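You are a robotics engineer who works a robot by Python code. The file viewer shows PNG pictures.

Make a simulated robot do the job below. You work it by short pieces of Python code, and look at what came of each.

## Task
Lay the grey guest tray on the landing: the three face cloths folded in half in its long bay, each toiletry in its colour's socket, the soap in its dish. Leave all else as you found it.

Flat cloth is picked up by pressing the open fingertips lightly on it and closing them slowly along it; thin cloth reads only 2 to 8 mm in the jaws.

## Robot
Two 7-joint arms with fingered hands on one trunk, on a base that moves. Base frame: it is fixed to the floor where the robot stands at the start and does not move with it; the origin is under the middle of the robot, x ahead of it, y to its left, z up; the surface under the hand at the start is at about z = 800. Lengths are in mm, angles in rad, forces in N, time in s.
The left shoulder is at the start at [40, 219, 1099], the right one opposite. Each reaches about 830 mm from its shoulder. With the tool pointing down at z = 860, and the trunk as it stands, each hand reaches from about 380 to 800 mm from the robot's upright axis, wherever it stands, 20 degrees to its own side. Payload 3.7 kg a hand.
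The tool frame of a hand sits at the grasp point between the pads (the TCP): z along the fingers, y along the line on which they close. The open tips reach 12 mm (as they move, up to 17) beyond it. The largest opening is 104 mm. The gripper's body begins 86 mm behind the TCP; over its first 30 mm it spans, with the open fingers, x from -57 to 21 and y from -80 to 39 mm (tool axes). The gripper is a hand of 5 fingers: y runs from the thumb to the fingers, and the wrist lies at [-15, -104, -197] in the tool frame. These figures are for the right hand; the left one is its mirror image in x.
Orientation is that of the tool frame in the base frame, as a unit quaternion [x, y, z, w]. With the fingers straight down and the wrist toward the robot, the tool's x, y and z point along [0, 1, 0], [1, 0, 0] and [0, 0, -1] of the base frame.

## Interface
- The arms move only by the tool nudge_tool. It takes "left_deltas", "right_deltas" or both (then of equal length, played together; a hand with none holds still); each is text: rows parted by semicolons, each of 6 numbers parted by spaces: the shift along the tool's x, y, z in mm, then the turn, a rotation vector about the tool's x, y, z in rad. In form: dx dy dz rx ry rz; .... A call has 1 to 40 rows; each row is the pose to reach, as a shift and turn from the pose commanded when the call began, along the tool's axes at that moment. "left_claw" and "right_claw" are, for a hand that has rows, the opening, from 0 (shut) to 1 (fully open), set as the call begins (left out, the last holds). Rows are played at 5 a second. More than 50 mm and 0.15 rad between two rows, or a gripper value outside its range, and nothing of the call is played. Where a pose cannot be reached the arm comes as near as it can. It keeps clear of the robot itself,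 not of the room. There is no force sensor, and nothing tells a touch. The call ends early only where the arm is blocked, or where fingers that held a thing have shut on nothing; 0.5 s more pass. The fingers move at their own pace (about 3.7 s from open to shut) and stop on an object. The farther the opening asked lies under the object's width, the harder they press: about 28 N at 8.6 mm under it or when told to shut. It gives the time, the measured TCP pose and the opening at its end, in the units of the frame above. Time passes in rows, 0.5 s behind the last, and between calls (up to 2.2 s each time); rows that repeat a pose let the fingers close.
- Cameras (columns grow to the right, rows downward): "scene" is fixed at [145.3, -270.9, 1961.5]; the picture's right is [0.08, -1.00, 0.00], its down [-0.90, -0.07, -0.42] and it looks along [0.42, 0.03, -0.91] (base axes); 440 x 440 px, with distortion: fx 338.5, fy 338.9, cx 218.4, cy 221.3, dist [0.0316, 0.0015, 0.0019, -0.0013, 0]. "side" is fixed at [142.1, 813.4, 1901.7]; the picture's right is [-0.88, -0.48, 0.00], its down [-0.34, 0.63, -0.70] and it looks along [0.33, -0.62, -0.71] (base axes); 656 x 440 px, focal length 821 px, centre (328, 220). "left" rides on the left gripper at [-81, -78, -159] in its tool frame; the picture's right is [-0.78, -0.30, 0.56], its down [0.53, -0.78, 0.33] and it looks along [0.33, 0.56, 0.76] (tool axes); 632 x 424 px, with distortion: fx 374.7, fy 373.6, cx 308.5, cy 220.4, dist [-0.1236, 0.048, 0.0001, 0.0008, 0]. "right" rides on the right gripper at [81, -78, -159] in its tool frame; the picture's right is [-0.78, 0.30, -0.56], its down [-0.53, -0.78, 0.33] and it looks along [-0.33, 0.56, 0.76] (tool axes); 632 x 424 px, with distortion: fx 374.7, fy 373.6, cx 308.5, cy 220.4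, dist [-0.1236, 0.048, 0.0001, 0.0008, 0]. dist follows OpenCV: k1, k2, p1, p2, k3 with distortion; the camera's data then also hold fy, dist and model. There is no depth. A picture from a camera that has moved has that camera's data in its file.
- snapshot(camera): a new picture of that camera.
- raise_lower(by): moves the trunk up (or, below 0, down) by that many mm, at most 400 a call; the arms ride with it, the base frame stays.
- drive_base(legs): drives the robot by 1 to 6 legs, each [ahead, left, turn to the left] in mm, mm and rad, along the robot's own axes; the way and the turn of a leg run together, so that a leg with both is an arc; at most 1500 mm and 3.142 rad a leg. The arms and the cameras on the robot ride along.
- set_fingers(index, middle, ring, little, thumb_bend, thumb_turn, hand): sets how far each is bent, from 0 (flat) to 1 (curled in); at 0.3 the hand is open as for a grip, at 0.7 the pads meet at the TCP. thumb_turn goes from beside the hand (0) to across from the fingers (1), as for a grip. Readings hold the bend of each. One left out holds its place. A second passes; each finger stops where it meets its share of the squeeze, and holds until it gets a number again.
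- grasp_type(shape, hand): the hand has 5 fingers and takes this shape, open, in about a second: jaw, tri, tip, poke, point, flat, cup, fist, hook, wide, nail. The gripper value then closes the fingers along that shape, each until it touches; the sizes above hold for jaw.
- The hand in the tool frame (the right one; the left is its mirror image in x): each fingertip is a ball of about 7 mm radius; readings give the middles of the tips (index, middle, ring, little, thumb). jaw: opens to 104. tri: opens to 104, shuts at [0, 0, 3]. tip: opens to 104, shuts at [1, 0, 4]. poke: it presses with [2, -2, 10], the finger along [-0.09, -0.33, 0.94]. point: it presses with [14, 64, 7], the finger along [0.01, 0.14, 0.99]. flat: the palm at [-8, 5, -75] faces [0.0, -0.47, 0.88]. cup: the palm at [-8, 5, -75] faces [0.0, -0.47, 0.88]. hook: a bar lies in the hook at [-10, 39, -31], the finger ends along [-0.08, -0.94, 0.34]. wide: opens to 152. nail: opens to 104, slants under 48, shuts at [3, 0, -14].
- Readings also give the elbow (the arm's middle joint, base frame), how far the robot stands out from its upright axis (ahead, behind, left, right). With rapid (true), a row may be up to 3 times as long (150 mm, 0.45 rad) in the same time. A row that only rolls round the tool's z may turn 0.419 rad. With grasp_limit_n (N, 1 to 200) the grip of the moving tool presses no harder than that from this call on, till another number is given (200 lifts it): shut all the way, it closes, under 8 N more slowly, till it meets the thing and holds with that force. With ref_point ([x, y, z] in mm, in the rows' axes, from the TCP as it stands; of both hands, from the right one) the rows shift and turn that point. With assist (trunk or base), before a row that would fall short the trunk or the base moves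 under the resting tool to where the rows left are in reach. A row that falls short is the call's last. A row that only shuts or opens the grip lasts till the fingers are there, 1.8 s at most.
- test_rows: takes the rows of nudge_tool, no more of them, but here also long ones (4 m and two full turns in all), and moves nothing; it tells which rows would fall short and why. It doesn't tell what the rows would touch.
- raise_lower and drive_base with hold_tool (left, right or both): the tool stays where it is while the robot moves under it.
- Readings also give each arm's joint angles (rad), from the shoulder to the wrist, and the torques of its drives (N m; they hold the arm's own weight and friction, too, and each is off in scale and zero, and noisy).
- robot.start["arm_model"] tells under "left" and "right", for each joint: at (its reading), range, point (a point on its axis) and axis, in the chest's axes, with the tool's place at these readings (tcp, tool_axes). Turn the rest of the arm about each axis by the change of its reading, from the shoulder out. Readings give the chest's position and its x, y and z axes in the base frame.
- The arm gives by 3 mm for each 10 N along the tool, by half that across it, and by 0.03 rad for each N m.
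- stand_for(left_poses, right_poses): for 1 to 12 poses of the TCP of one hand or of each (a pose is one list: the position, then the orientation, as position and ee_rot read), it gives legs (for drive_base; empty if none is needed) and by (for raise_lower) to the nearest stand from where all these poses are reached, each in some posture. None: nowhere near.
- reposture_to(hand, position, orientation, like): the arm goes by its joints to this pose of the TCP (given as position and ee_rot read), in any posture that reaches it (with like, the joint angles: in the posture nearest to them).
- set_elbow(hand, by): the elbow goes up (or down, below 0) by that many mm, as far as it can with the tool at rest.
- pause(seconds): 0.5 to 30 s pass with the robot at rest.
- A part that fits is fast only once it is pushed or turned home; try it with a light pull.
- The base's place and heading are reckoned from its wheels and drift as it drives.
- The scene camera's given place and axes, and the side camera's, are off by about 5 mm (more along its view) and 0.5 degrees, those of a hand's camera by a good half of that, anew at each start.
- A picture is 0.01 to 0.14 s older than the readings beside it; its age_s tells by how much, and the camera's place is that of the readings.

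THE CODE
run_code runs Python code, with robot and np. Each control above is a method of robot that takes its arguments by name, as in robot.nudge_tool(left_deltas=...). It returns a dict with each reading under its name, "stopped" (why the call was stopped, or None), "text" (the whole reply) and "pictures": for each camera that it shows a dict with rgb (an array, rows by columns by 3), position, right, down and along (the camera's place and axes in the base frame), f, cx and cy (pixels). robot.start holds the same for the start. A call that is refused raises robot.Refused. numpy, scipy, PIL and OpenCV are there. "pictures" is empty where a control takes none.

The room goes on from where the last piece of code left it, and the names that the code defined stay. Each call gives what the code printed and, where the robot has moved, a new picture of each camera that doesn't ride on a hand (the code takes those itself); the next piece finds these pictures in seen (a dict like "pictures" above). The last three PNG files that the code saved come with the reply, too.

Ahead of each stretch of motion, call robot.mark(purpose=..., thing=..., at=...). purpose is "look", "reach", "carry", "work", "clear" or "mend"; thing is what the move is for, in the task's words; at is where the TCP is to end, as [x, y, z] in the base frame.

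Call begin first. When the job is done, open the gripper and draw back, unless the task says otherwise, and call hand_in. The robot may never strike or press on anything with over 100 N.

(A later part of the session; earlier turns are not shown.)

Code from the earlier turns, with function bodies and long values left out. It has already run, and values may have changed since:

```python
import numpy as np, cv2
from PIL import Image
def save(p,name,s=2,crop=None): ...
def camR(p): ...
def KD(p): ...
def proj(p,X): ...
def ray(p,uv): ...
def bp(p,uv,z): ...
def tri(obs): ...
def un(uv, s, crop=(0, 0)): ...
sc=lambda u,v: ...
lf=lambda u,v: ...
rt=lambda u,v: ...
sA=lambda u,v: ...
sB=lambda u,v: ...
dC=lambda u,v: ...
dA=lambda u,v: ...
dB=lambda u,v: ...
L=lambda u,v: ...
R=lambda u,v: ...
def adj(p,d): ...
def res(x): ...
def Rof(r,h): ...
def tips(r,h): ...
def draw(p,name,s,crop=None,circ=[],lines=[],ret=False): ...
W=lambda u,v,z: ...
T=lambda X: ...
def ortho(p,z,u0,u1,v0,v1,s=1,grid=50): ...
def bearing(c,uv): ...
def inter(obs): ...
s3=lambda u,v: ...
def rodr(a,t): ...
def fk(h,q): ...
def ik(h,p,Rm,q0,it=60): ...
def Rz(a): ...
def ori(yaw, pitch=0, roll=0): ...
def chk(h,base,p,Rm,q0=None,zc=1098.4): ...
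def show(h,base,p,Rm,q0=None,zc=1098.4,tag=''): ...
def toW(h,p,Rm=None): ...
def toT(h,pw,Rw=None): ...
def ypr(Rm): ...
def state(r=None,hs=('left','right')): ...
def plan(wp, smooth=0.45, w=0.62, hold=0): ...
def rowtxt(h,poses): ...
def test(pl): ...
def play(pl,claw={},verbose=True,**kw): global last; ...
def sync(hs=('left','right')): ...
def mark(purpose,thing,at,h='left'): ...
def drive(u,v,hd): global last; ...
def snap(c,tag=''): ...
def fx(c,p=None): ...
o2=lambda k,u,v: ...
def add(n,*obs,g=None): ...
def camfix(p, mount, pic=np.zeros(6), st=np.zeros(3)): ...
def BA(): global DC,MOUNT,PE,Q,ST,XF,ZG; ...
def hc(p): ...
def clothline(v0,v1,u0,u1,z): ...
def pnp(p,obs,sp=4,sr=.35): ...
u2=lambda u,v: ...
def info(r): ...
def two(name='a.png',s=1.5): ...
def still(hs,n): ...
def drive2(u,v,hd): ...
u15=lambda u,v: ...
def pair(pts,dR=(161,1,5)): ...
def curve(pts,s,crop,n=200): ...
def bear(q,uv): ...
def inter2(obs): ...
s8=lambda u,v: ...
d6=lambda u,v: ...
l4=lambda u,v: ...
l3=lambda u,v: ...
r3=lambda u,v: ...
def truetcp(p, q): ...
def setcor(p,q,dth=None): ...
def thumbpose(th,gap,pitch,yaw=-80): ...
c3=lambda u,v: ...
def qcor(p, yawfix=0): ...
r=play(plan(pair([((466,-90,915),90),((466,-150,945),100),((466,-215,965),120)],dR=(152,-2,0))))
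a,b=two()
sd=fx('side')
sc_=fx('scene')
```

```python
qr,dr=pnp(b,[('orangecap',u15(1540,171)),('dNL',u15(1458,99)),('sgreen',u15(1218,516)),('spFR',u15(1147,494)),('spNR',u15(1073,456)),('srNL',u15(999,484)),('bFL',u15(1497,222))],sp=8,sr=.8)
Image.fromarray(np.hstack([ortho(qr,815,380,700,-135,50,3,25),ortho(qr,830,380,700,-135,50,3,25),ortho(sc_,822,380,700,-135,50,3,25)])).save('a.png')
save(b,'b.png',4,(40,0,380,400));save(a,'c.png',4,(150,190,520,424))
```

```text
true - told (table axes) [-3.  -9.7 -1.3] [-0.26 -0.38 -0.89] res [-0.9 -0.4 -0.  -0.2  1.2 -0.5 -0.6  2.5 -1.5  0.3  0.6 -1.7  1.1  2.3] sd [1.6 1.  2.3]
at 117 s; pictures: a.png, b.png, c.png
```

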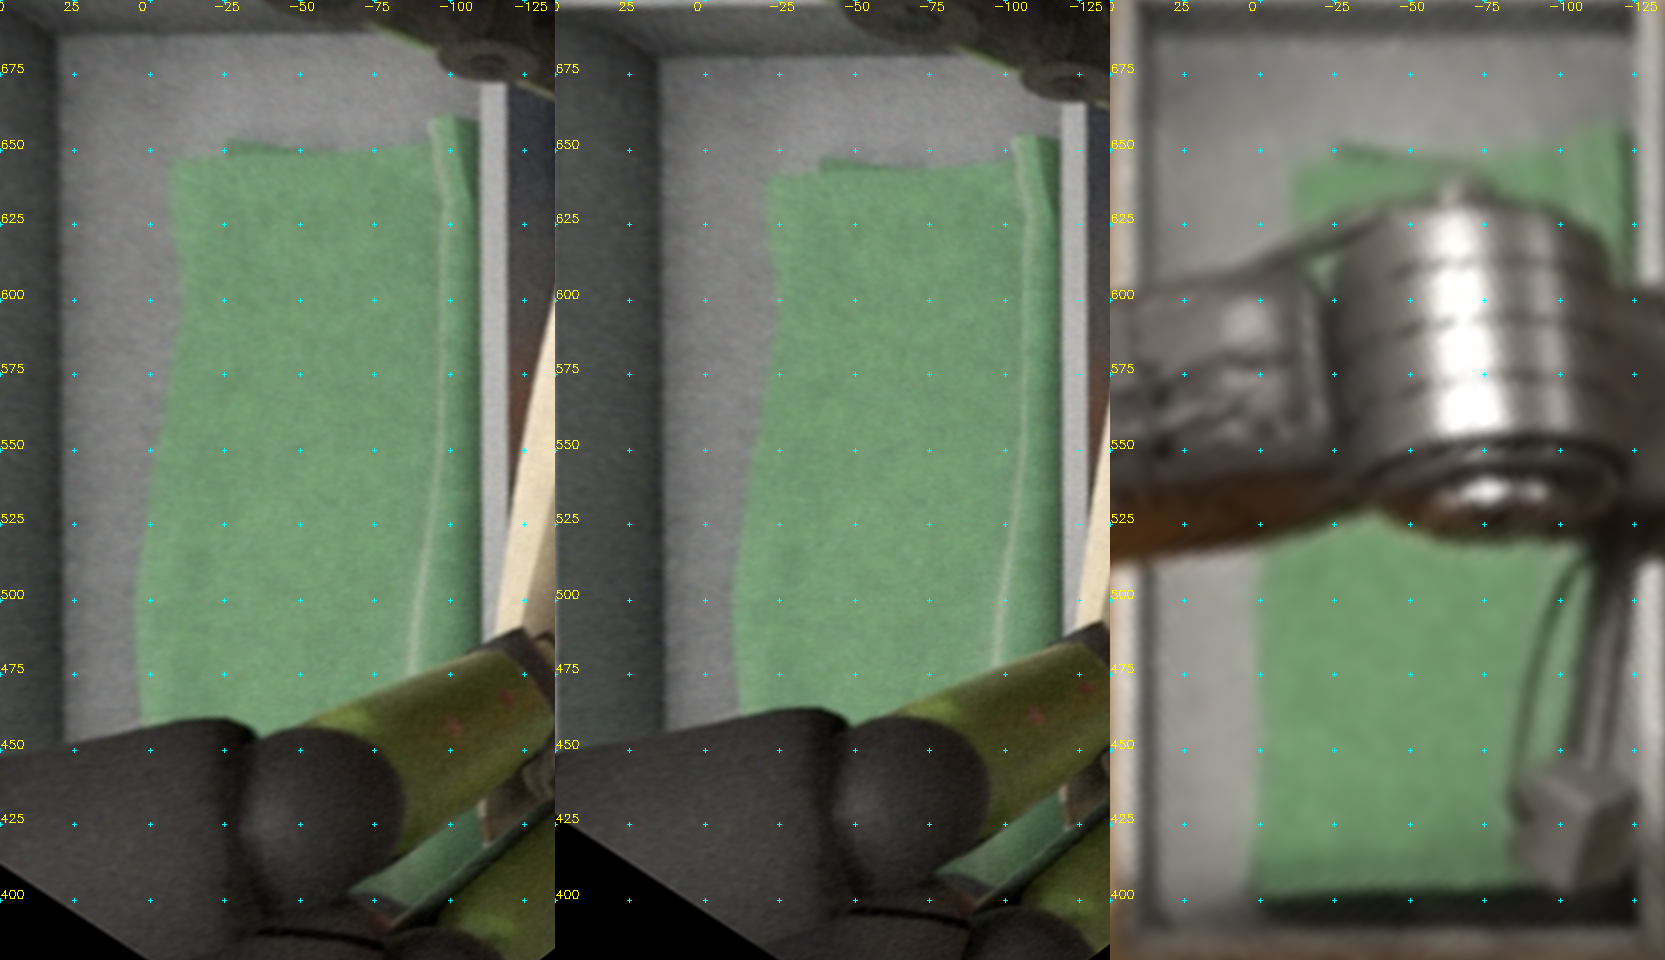

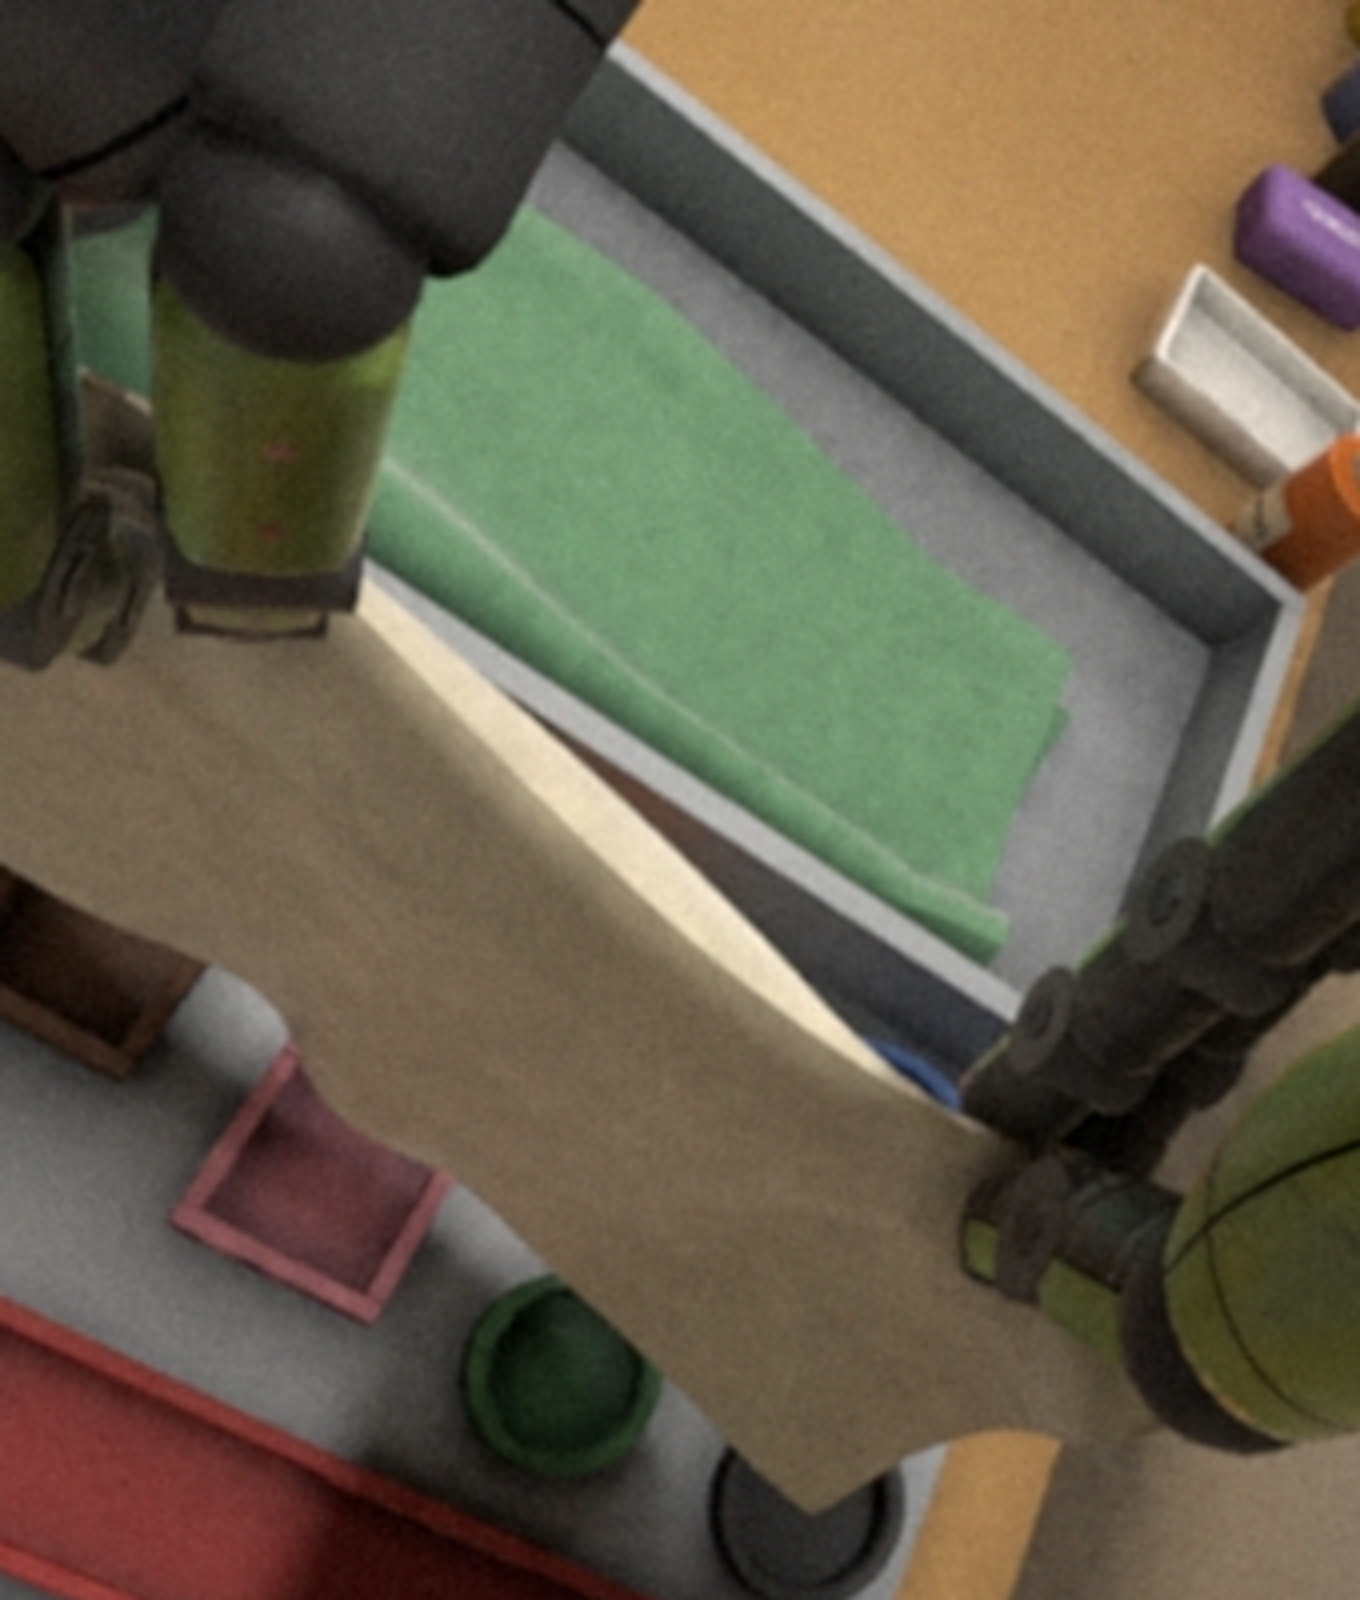

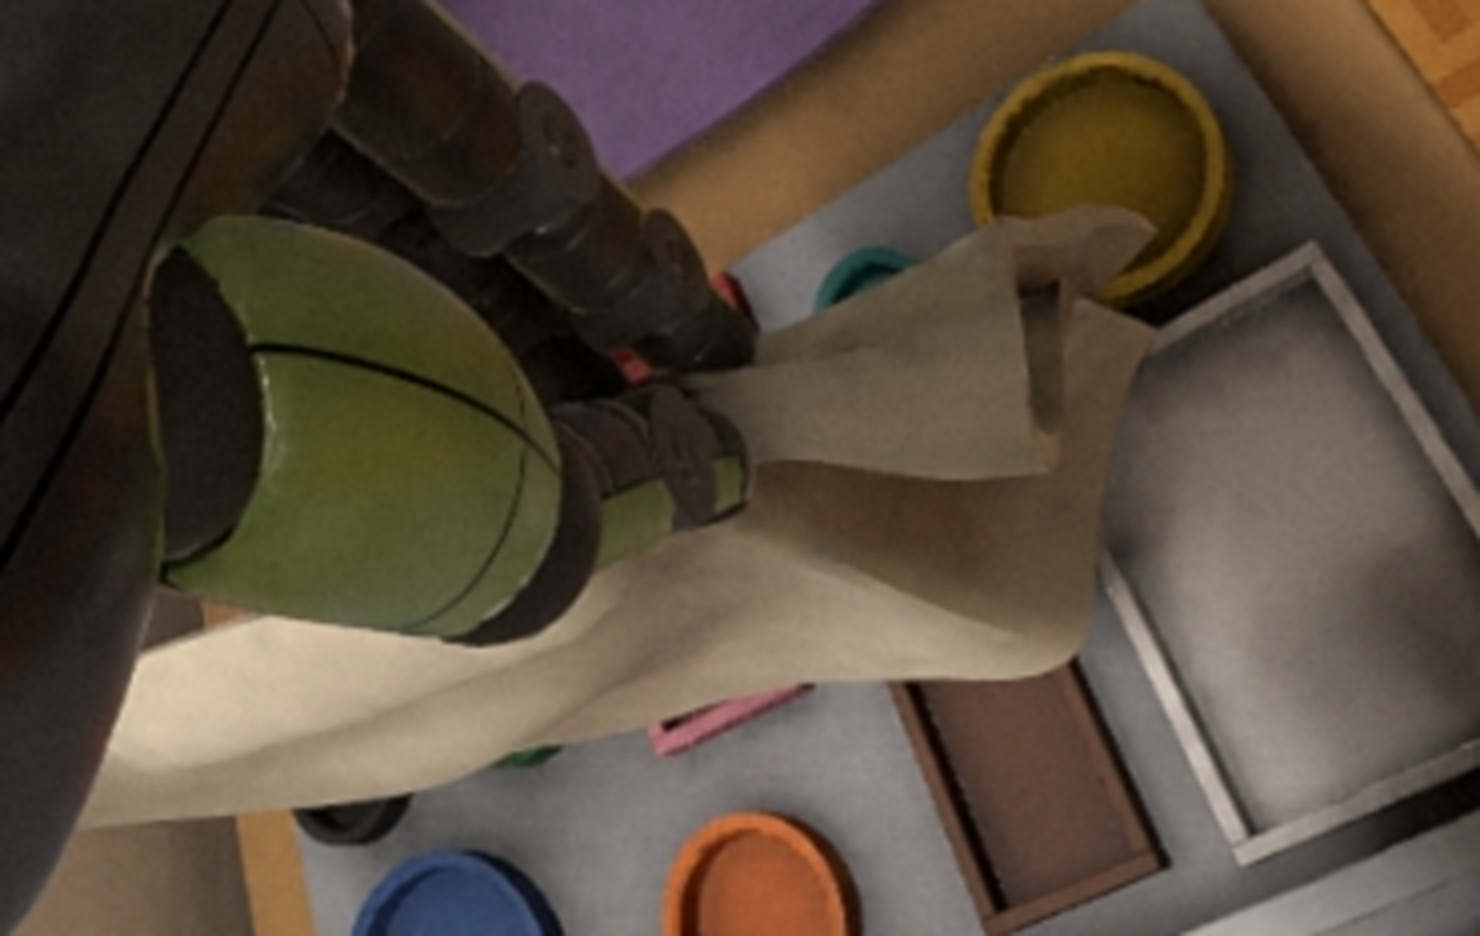

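```python
qa=qcor(a)
for nm,o in [('nearcorner R',[(qa,un((1157,232),4,(150,190))),(sc_,un((685,930),7,(160,200)))]),('nearcorner L',[(qa,un((1160,325),4,(150,190))),(sc_,un((660,870),7,(160,200)))]),
  ('belly',[(qa,un((1080,660),4,(150,190))),(sc_,un((607,795),7,(160,200)))]),
  ('near top',[(qa,un((1005,222),4,(150,190))),(sd,un((1185,462),5,(330,60)))]),('near top2',[(qa,un((1045,470),4,(150,190))),(sd,un((1120,490),5,(330,60)))]),
  ('far corner R',[(qr,un((812,1512),4,(40,0))),(sc_,un((922,470),7,(160,200)))])]:
    X,e=tri(o);print(nm,T(X),e)
for uv in [(740,370),(830,480),(930,570)]: print([T(bp(sd,un(uv,5,(330,60)),z)).round() for z in (830,850,870)])
def pairo(pts,dR,pR=0,pL=0): return {'left':[(p,ori(-90,pL),s) for p,s in pts],'right':[(np.array(p)+dR,ori(90,pR),s) for p,s in pts]}
pl=plan(pairo([((466,-100,985),170),((466,22,975),150),((466,20,935),90),((466,-30,895),90),((466,-75,862),70),((466,-98,848),45)],(152,-2,0)))
test(pl);
```

```text
nearcorner R [ 409.79 -244.5   860.11] [array([ 1.7, -0.7]), array([ 0.2, -0.4])]
nearcorner L [ 419.59 -222.89  878.66] [array([-4.6,  1.7]), array([-0.6,  0.9])]
belly [ 449.71 -184.91  866.97] [array([ 6.9, -9.4]), array([-0.1, -2.6])]
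near top [ 418.1  -219.88  949.  ] [array([-0.5,  1.1]), array([0.4, 0. ])]
near top2 [ 425.51 -189.85  948.21] [array([ 2.5, -3.3]), array([-1.1, -0.4])]
far corner R [ 645.34 -253.85  874.42] [array([0.3, 0.3]), array([-0.1,  0.1])]
[array([ 646., -252.,  830.]), array([ 630., -232.,  850.]), array([ 615., -212.,  870.])]
[array([ 575., -230.,  830.]), array([ 561., -210.,  850.]), array([ 547., -191.,  870.])]
[array([ 514., -220.,  830.]), array([ 501., -201.,  850.]), array([ 488., -182.,  870.])]
23 rows: every row is in reach
left fingertips at the last pose, as now bent (base frame): [[386.0, -267.0, 842.0], [403.0, -272.0, 843.0], [419.0, -275.0, 846.0], [432.0, -283.0, 859.0], [397.0, -257.0, 843.0]]
right fingertips at the last pose, as now bent (base frame): [[531.0, -313.0, 848.0], [547.0, -317.0, 848.0], [563.0, -329.0, 852.0], [578.0, -332.0, 864.0], [532.0, -328.0, 849.0]]
at 118 s; pictures: scene, side
```

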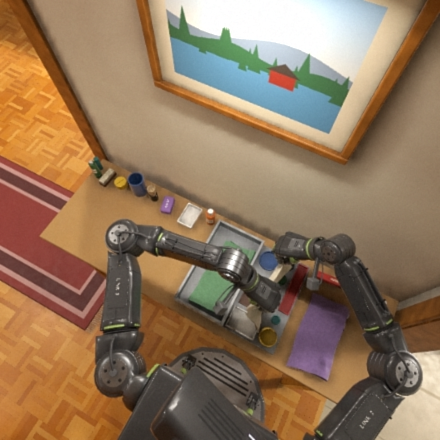

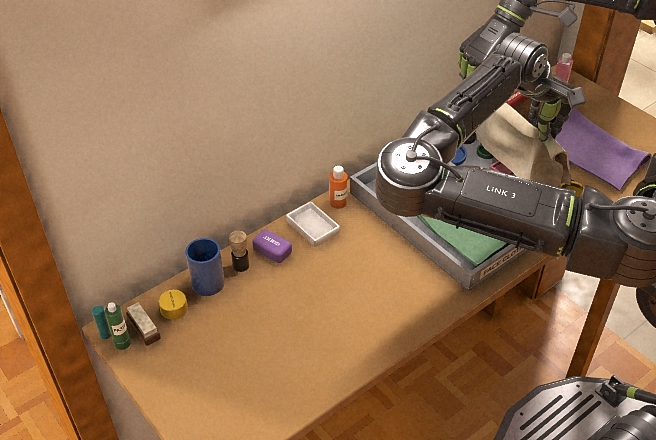

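```python
cs=curve([(735,350),(745,390),(780,440),(830,485),(880,530),(930,575)],5,(330,60))
for uv in [(900,682),(700,712),(520,755),(400,795),(240,815),(100,828)]:
    p_=un(uv,4,(150,190));es=[np.linalg.norm(np.array(tri([(qa,p_),(sd,c)])[1])) for c in cs[::2]];i=int(np.argmin(es))
    print(uv,i,round(es[i],1),T(tri([(qa,p_),(sd,cs[::2][i])])[0]))
for uv in [(0,865),(210,965),(290,1040),(340,1120),(450,1180),(570,1280),(700,1410)]:
    print(uv,[T(bp(qr,un(uv,4,(40,0)),z)).round() for z in (840,860,880)])
save(sc_,'a.png',10,(240,240,320,345))
```

```text
(900, 682) 99 1.4 [ 494.74 -193.22  856.14]
(700, 712) 69 0.0 [ 541.6  -207.04  848.06]
(520, 755) 35 0.0 [ 590.84 -216.37  845.77]
(400, 795) 12 0.3 [ 614.51 -215.72  860.6 ]
(240, 815) 0 13.4 [ 624.64 -214.3   885.77]
(100, 828) 0 33.5 [ 617.14 -204.57  913.06]
(0, 865) [array([ 476., -216.,  840.]), array([ 480., -221.,  860.]), array([ 484., -226.,  880.])]
(210, 965) [array([ 513., -212.,  840.]), array([ 514., -218.,  860.]), array([ 516., -223.,  880.])]
(290, 1040) [array([ 531., -217.,  840.]), array([ 531., -222.,  860.]), array([ 532., -227.,  880.])]
(340, 1120) [array([ 546., -225.,  840.]), array([ 545., -229.,  860.]), array([ 544., -234.,  880.])]
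(450, 1180) [array([ 568., -225.,  840.]), array([ 566., -229.,  860.]), array([ 563., -234.,  880.])]
(570, 1280) [array([ 597., -230.,  840.]), array([ 592., -235.,  860.]), array([ 588., -239.,  880.])]
(700, 1410) [array([ 631., -241.,  840.]), array([ 624., -244.,  860.]), array([ 617., -248.,  880.])]
at 118 s; pictures: a.png
```

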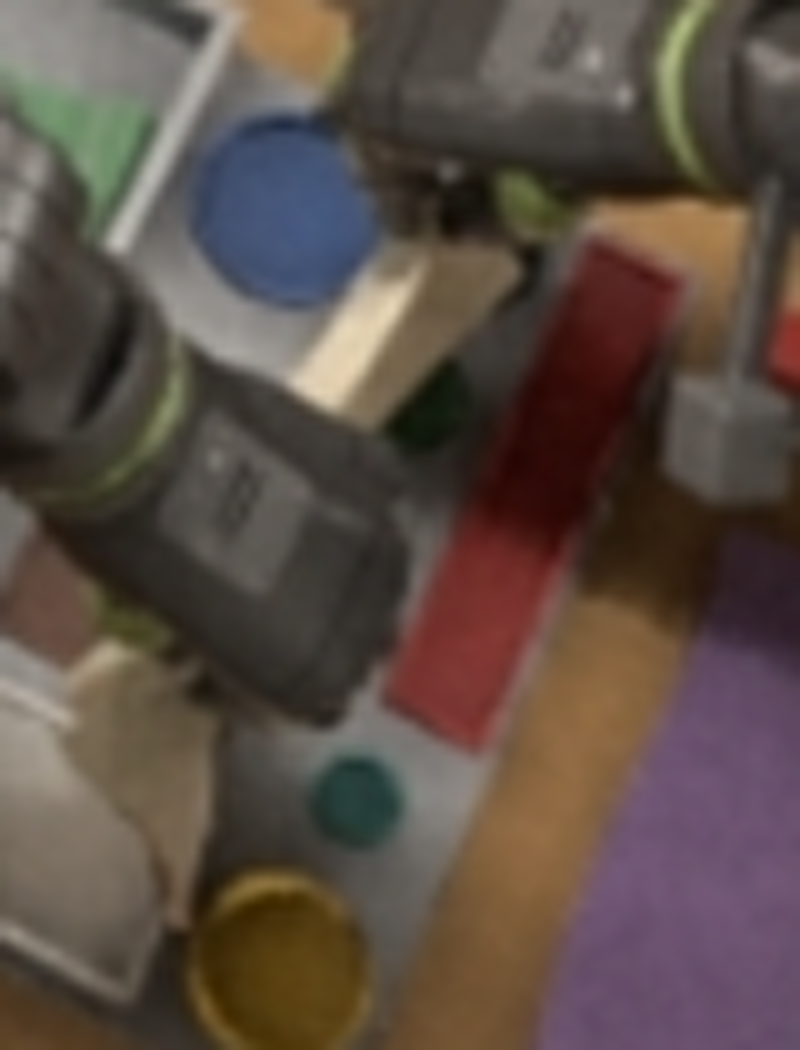

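```python
import inspect
state()
s=fx('side'); c=fx('scene')
save(s,'s.png',4,(300,60,600,320)); save(c,'c.png',5,(120,150,340,370))
a,b=two()
```

```text
left at [ 464.7 -213.9  966.7] ypr [-89.9   0.3   0.2] meas-cmd [-1.3  1.1  1.7] [0.1 0.3 0.2] gap 0.0 q [ 1.63  0.61 -1.4   2.04  1.78 -1.08 -0.13] elbow [ 417.  179. 1114.]
right at [ 617.9 -216.1  965.3] ypr [90.4 -0.1 -0.6] meas-cmd [-0.1  0.9  0.3] [ 0.4 -0.1 -0.6] gap 0.0 q [ 1.58  0.4  -1.35  1.35  1.91 -1.27 -0.65] elbow [ 452. -530. 1103.]
base [ 112.6 -209.8] 0.29 chest z 1094.0 t 116.8 stopped None
at 118 s; pictures: s.png, c.png, a.png
```

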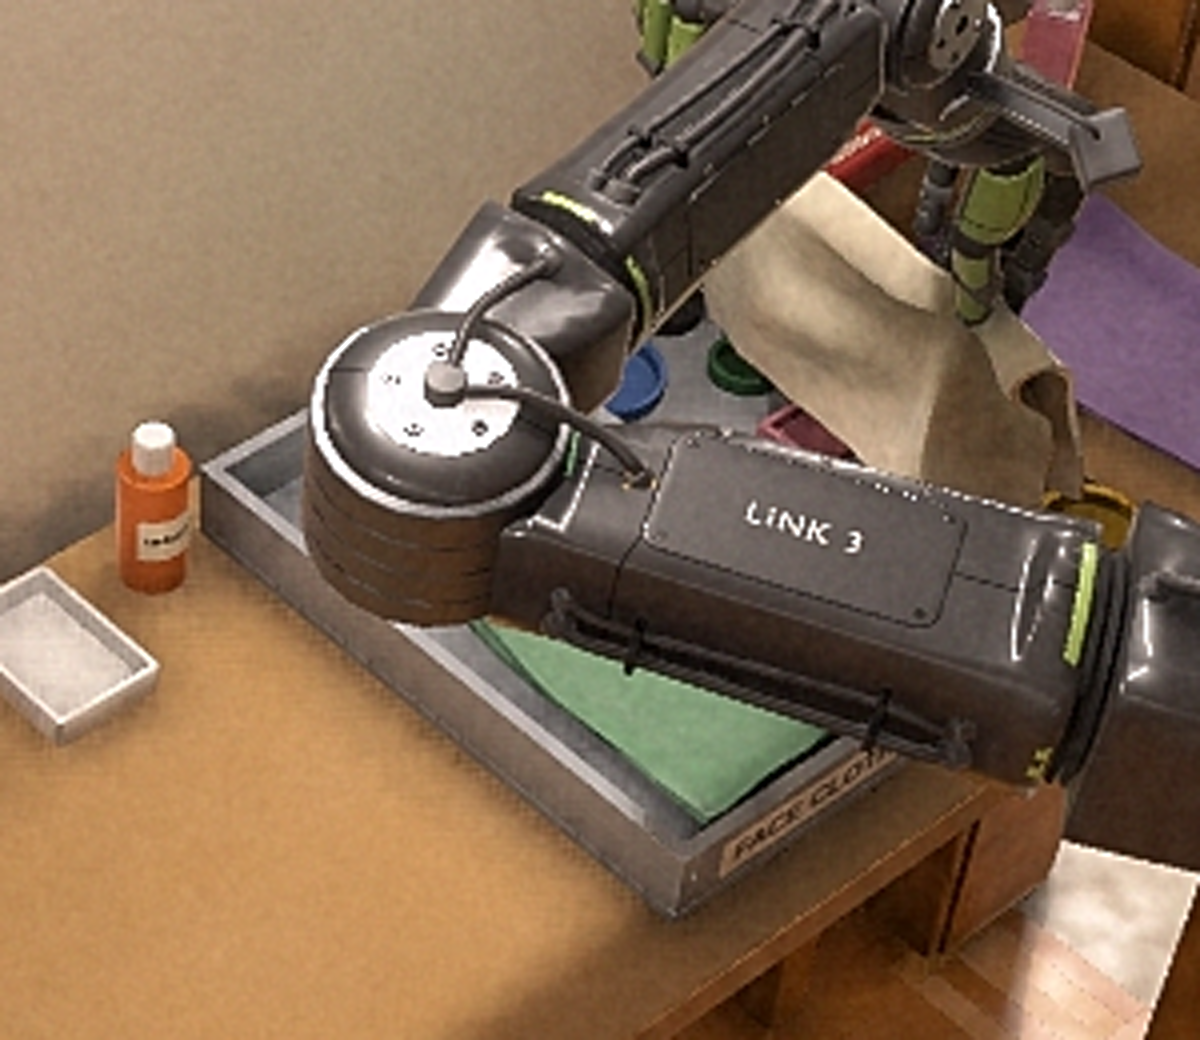

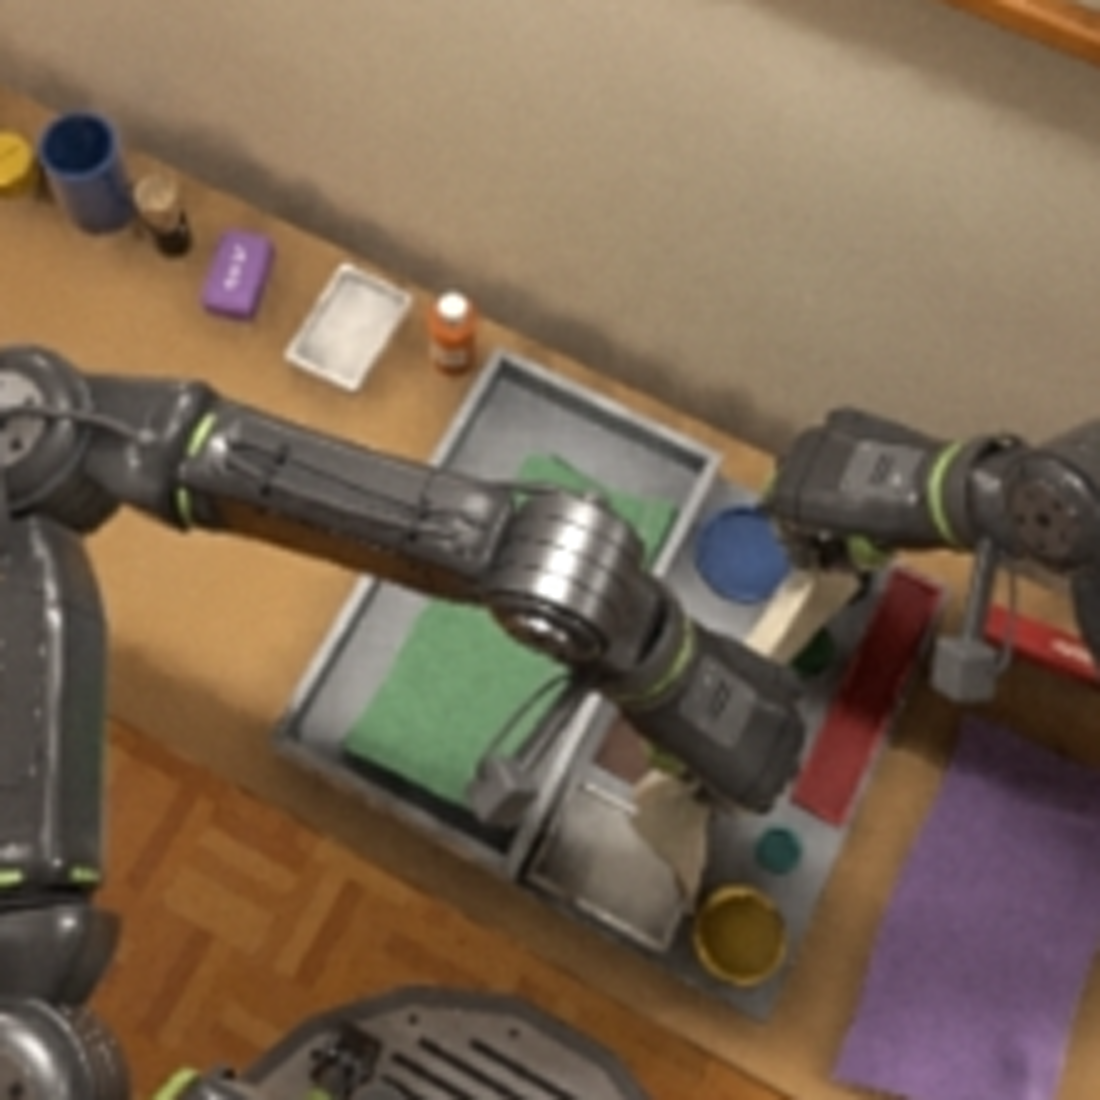

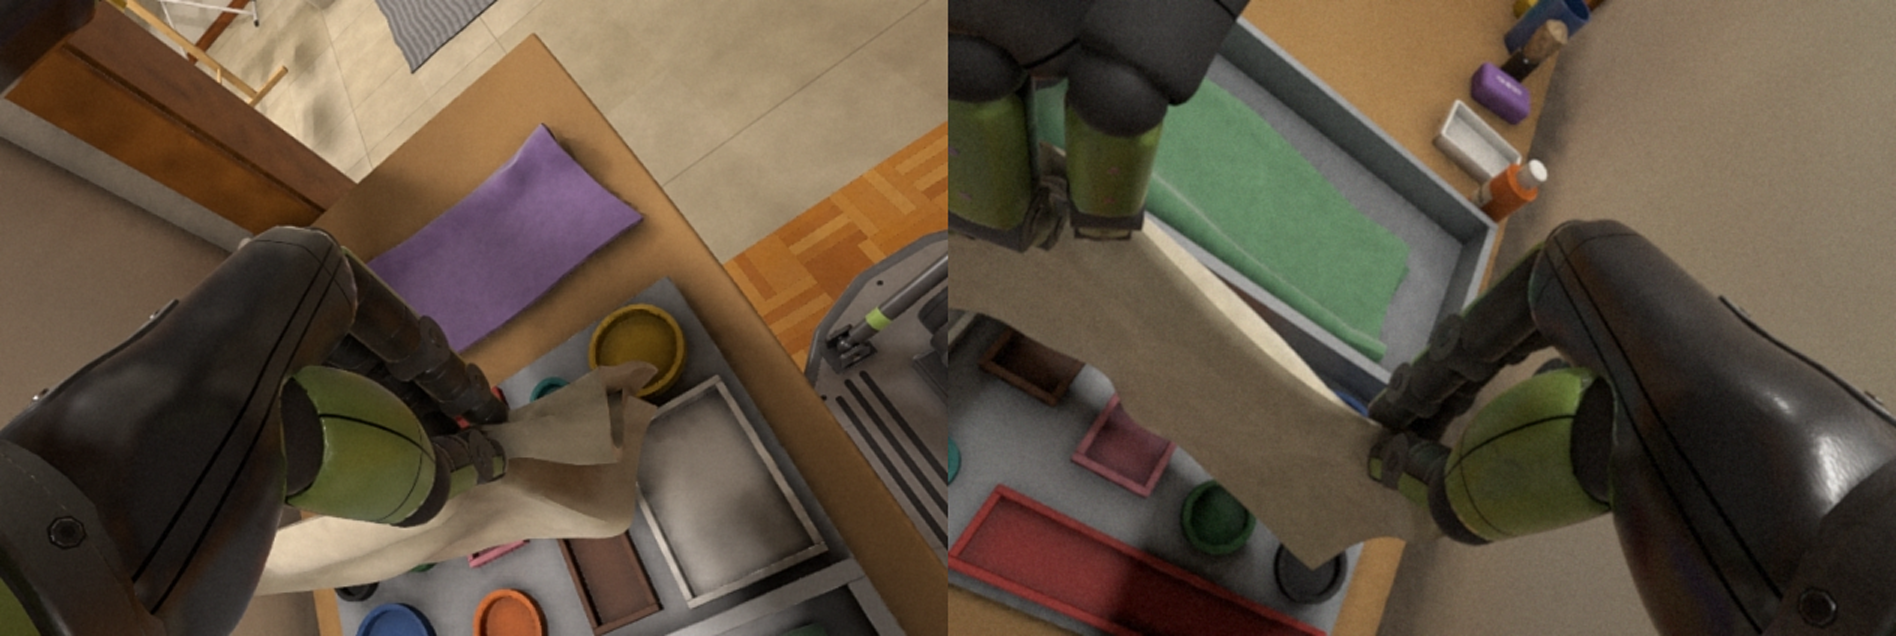

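```python
pl=plan(pairo([((466,-150,980),150),((466,-40,980),170),((466,12,972),90)],(152,-2,0)))
test(pl)
mark('mend','cream face cloth',(466,12,972))
play(pl)
s=fx('side'); c=fx('scene')
save(s,'s.png',5,(330,60,590,310)); save(c,'c.png',6,(140,170,320,360))
a,b=two()
```

```text
11 rows: every row is in reach
left fingertips at the last pose, as now bent (base frame): [[426.0, -164.0, 965.0], [443.0, -169.0, 966.0], [459.0, -172.0, 970.0], [472.0, -180.0, 983.0], [437.0, -154.0, 966.0]]
right fingertips at the last pose, as now bent (base frame): [[571.0, -210.0, 972.0], [586.0, -214.0, 972.0], [602.0, -226.0, 976.0], [617.0, -229.0, 988.0], [571.0, -225.0, 973.0]]
left at [464.5  13.2 972.2] ypr [-89.7   0.4   0.3] meas-cmd [-1.5  1.2  0.2] [0.3 0.4 0.3] gap 0.0 q [ 1.53  1.27 -1.26  2.06  2.13 -1.33 -0.76] elbow [ 258.  308. 1096.]
right at [616.3  11.5 971.7] ypr [90.4 -0.  -0.6] meas-cmd [-1.7  1.5 -0.3] [ 0.4 -0.  -0.6] gap 0.0 q [ 1.69 -0.32 -1.43  0.62  1.94 -1.2  -0.7 ] elbow [ 442. -307. 1131.]
base [ 112.6 -209.8] 0.29 chest z 1093.1 t 121.1 stopped None
at 122 s; pictures: scene, side, s.png, c.png, a.png
```

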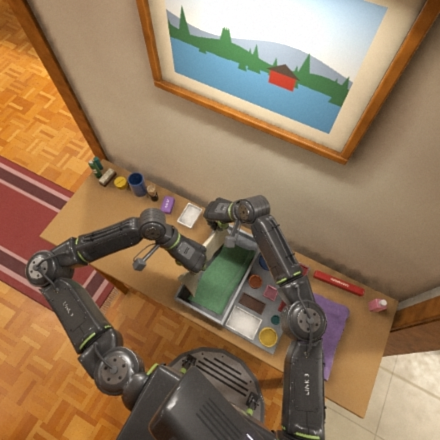

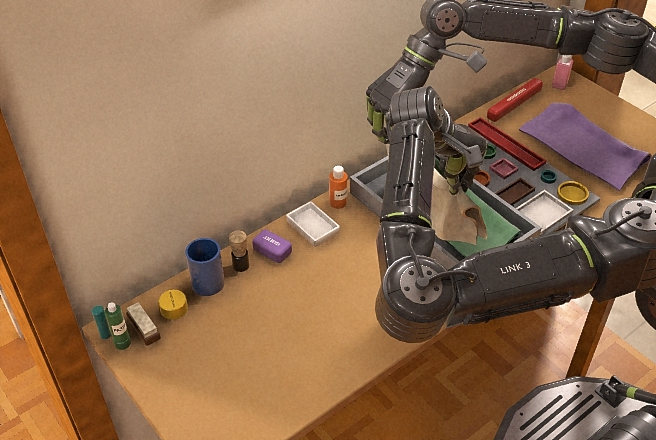

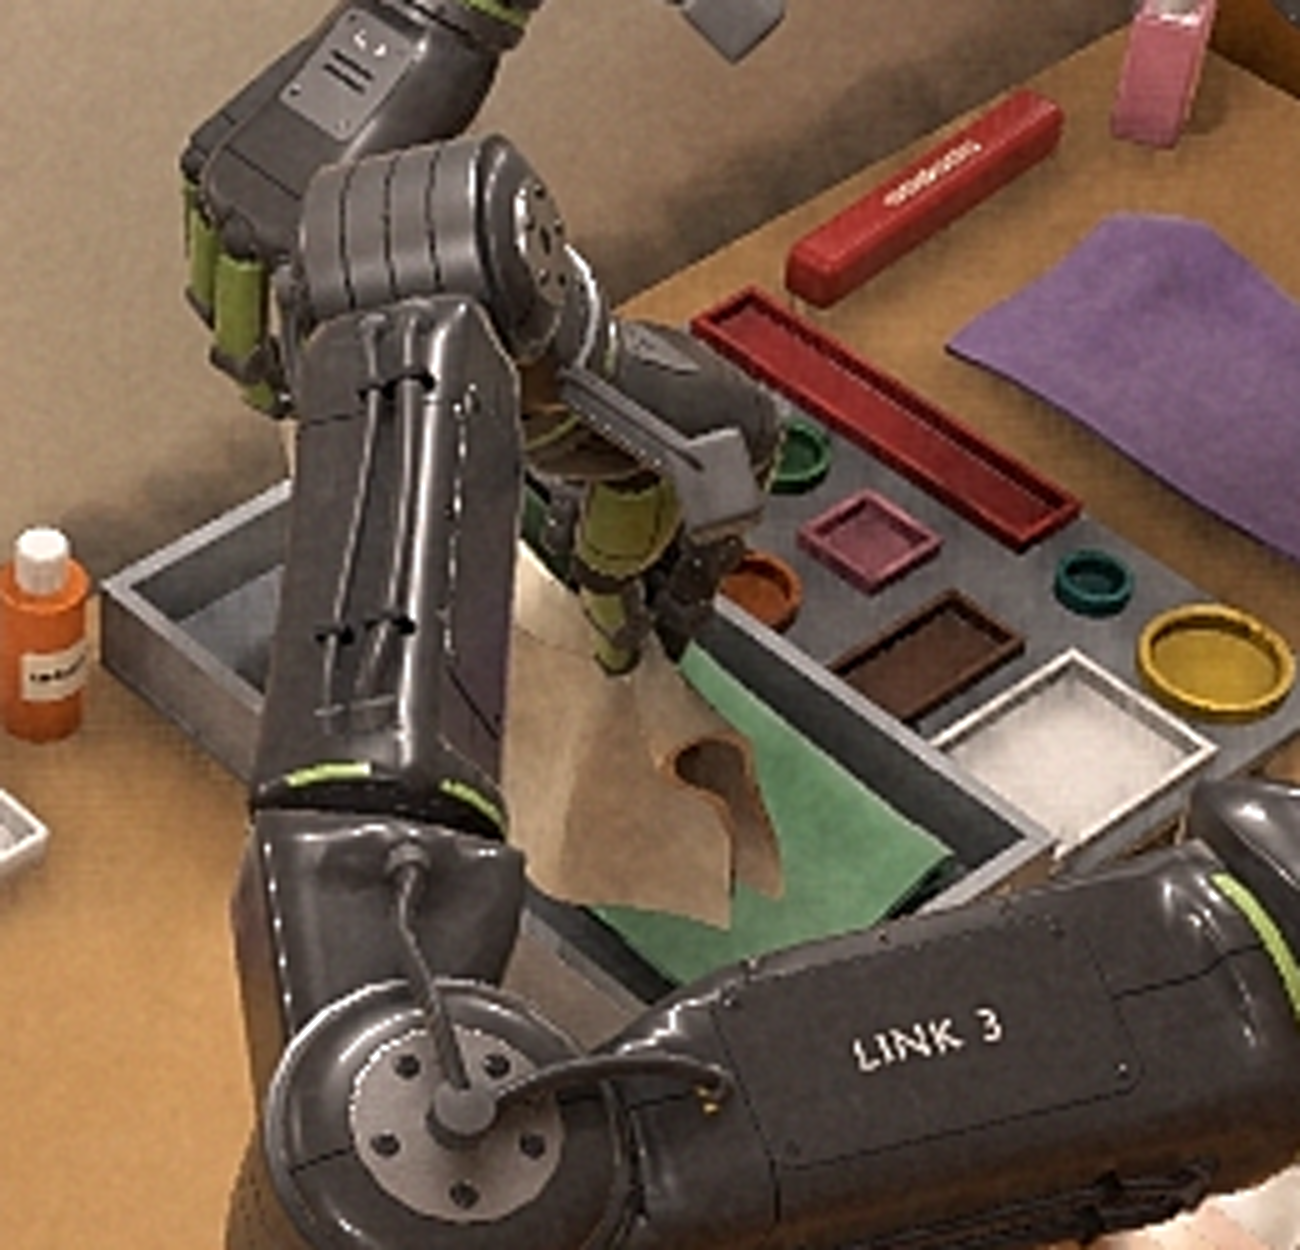

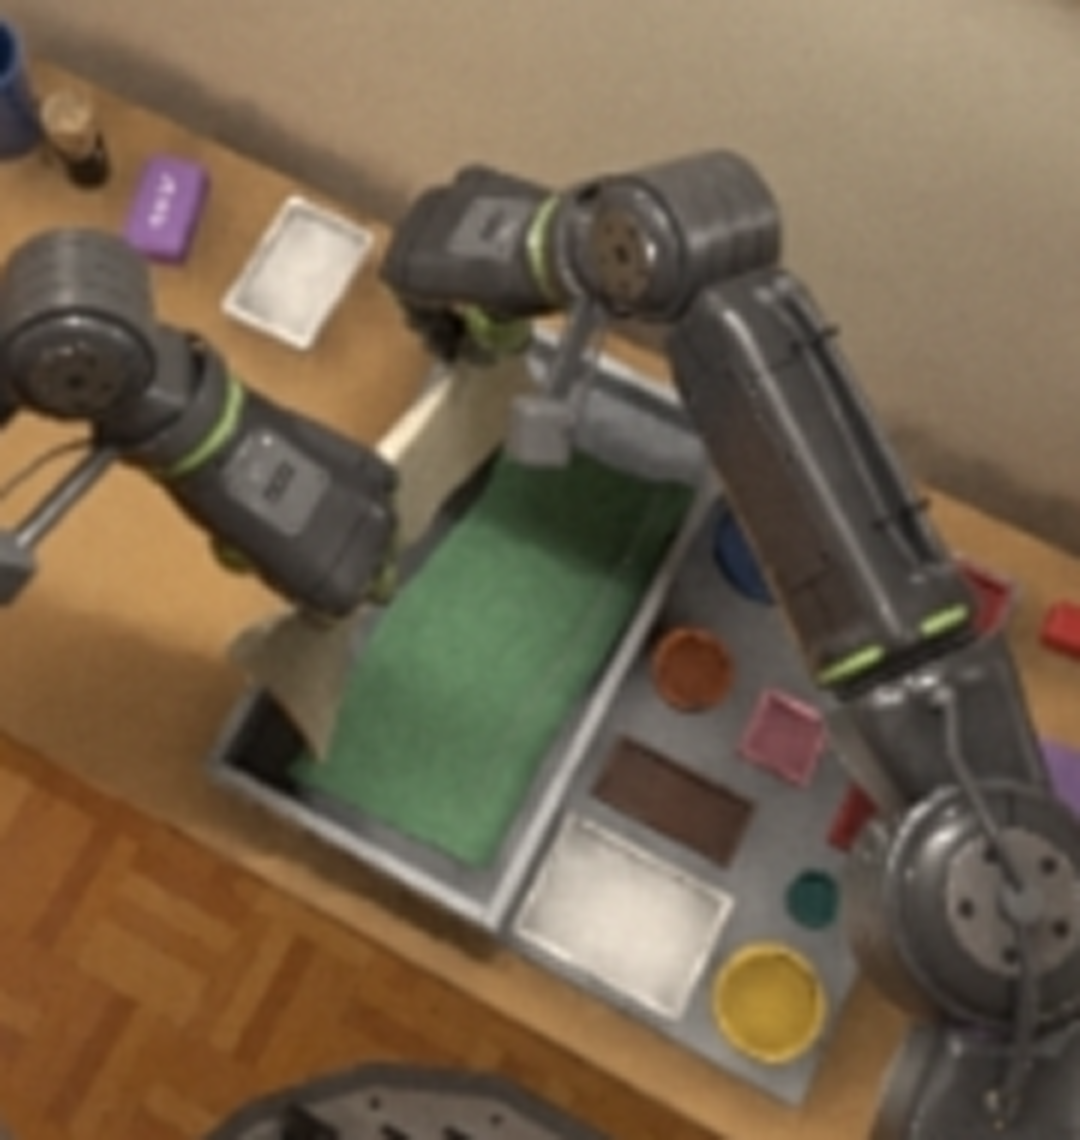

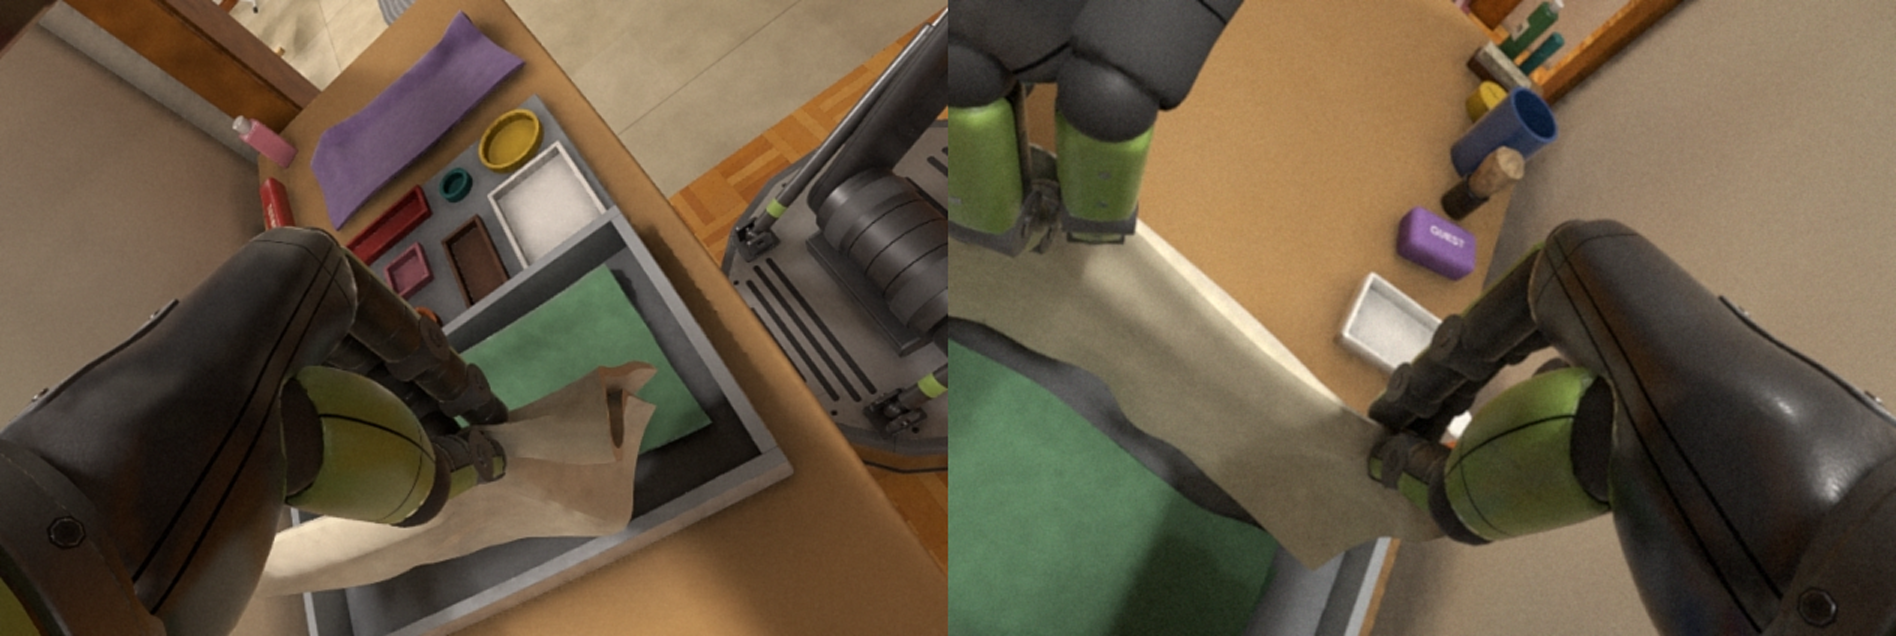

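```python
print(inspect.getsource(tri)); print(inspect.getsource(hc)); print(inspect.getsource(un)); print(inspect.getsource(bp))
qa=hc(a); qb=hc(b)
cs=(330,60,590,310); cc=(140,170,320,360)
for nm,l,sd in [('Lcorner',(655,407),(728,925)),('Rcorner',(657,370),(780,895)),('Lbulge',(630,522),(562,897))]:
    print(nm,tri([(qa,un(l,1.5)),(s,un(sd,5,cs))]))
for z in (850,860,870): print(z,T(bp(qa,un((630,522),1.5),z)).round(),T(bp(qb,u15((1312,568)),z)).round(),T(bp(qb,u15((1100,400)),z)).round())
```

```text
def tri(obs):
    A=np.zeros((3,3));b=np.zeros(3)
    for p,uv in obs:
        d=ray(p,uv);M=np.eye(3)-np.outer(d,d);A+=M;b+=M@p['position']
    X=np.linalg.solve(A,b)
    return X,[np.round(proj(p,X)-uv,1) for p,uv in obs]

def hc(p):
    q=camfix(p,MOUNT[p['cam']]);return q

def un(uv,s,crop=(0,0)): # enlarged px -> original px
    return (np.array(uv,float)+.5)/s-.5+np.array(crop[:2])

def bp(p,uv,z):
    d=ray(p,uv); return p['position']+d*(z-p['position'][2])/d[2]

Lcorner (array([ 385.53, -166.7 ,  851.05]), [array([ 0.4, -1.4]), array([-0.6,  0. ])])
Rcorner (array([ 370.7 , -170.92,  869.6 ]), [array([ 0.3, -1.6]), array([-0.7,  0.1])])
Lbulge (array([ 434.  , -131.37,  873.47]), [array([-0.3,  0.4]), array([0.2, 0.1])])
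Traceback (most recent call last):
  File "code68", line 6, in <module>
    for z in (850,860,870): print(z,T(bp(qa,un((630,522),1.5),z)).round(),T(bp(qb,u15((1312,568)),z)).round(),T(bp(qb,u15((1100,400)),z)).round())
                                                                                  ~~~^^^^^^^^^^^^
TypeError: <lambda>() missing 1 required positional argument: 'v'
at 122 s; pictures: none, as the robot has not moved
```

```python
for nm,l,sd in [('Lcorner',(655,407),(728,925)),('Rcorner',(657,370),(780,895)),('Lbulge',(630,522),(562,897))]:
    print(nm,T(tri([(qa,un(l,1.5)),(s,un(sd,5,cs))])[0]).round())
for z in (850,860,870,880): print(z,T(bp(qb,u15(1312,568),z)).round(),T(bp(qb,u15(1100,400),z)).round(),T(bp(qa,un((450,545),1.5),z)).round(),T(bp(qa,un((280,595),1.5),z)).round())
```

```text
Lcorner [420.  -5. 851.]
Rcorner [408. -15. 870.]
Lbulge [451.  46. 873.]
850 [656. -11. 850.] [524.  12. 850.] [563.  12. 850.] [716.  -7. 850.]
860 [652. -12. 860.] [525.   9. 860.] [556.  15. 860.] [704.  -4. 860.]
870 [647. -14. 870.] [525.   7. 870.] [550.  18. 870.] [692.   0. 870.]
880 [643. -16. 880.] [525.   5. 880.] [543.  21. 880.] [680.   4. 880.]
at 122 s; pictures: none, as the robot has not moved
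```

```python
pl=plan(pairo([((466,-2,950),80),((466,-2,936),70),((466,20,926),70),((466,20,908),60),((466,-12,888),70),((466,-42,868),70),((466,-62,855),50)],(152,-2,0)),smooth=.3)
r=test(pl)
if 'every row is in reach' in r['text']:
    mark('mend','cream face cloth',(466,-62,855))
    play(pl)
    s=fx('side'); c=fx('scene')
    save(s,'s.png',5,(330,60,590,310)); save(c,'c.png',6,(140,170,320,360))
    a,b=two()
```

```text
16 rows: every row is in reach
left fingertips at the last pose, as now bent (base frame): [[399.0, -233.0, 849.0], [416.0, -239.0, 850.0], [432.0, -242.0, 853.0], [445.0, -249.0, 866.0], [411.0, -224.0, 850.0]]
right fingertips at the last pose, as now bent (base frame): [[544.0, -279.0, 855.0], [560.0, -283.0, 855.0], [576.0, -296.0, 859.0], [591.0, -298.0, 871.0], [545.0, -294.0, 856.0]]
left at [465.4 -61.5 855.5] ypr [-89.7   0.3   0.3] meas-cmd [-0.6  0.5  0.5] [0.3 0.3 0.3] gap 0.0 q [ 1.34  1.1  -1.45  2.13  1.8  -1.   -0.64] elbow [ 303.  286. 1059.]
right at [617.4 -62.8 855.4] ypr [90.4 -0.2 -0.2] meas-cmd [-0.6  1.2  0.4] [ 0.4 -0.2 -0.2] gap 0.0 q [ 1.48 -0.02 -1.53  1.02  1.84 -1.02 -0.66] elbow [ 466. -399. 1064.]
base [ 112.6 -209.8] 0.29 chest z 1093.0 t 125.8 stopped None
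at 126 s; pictures: scene, side, s.png, c.png, a.png
```

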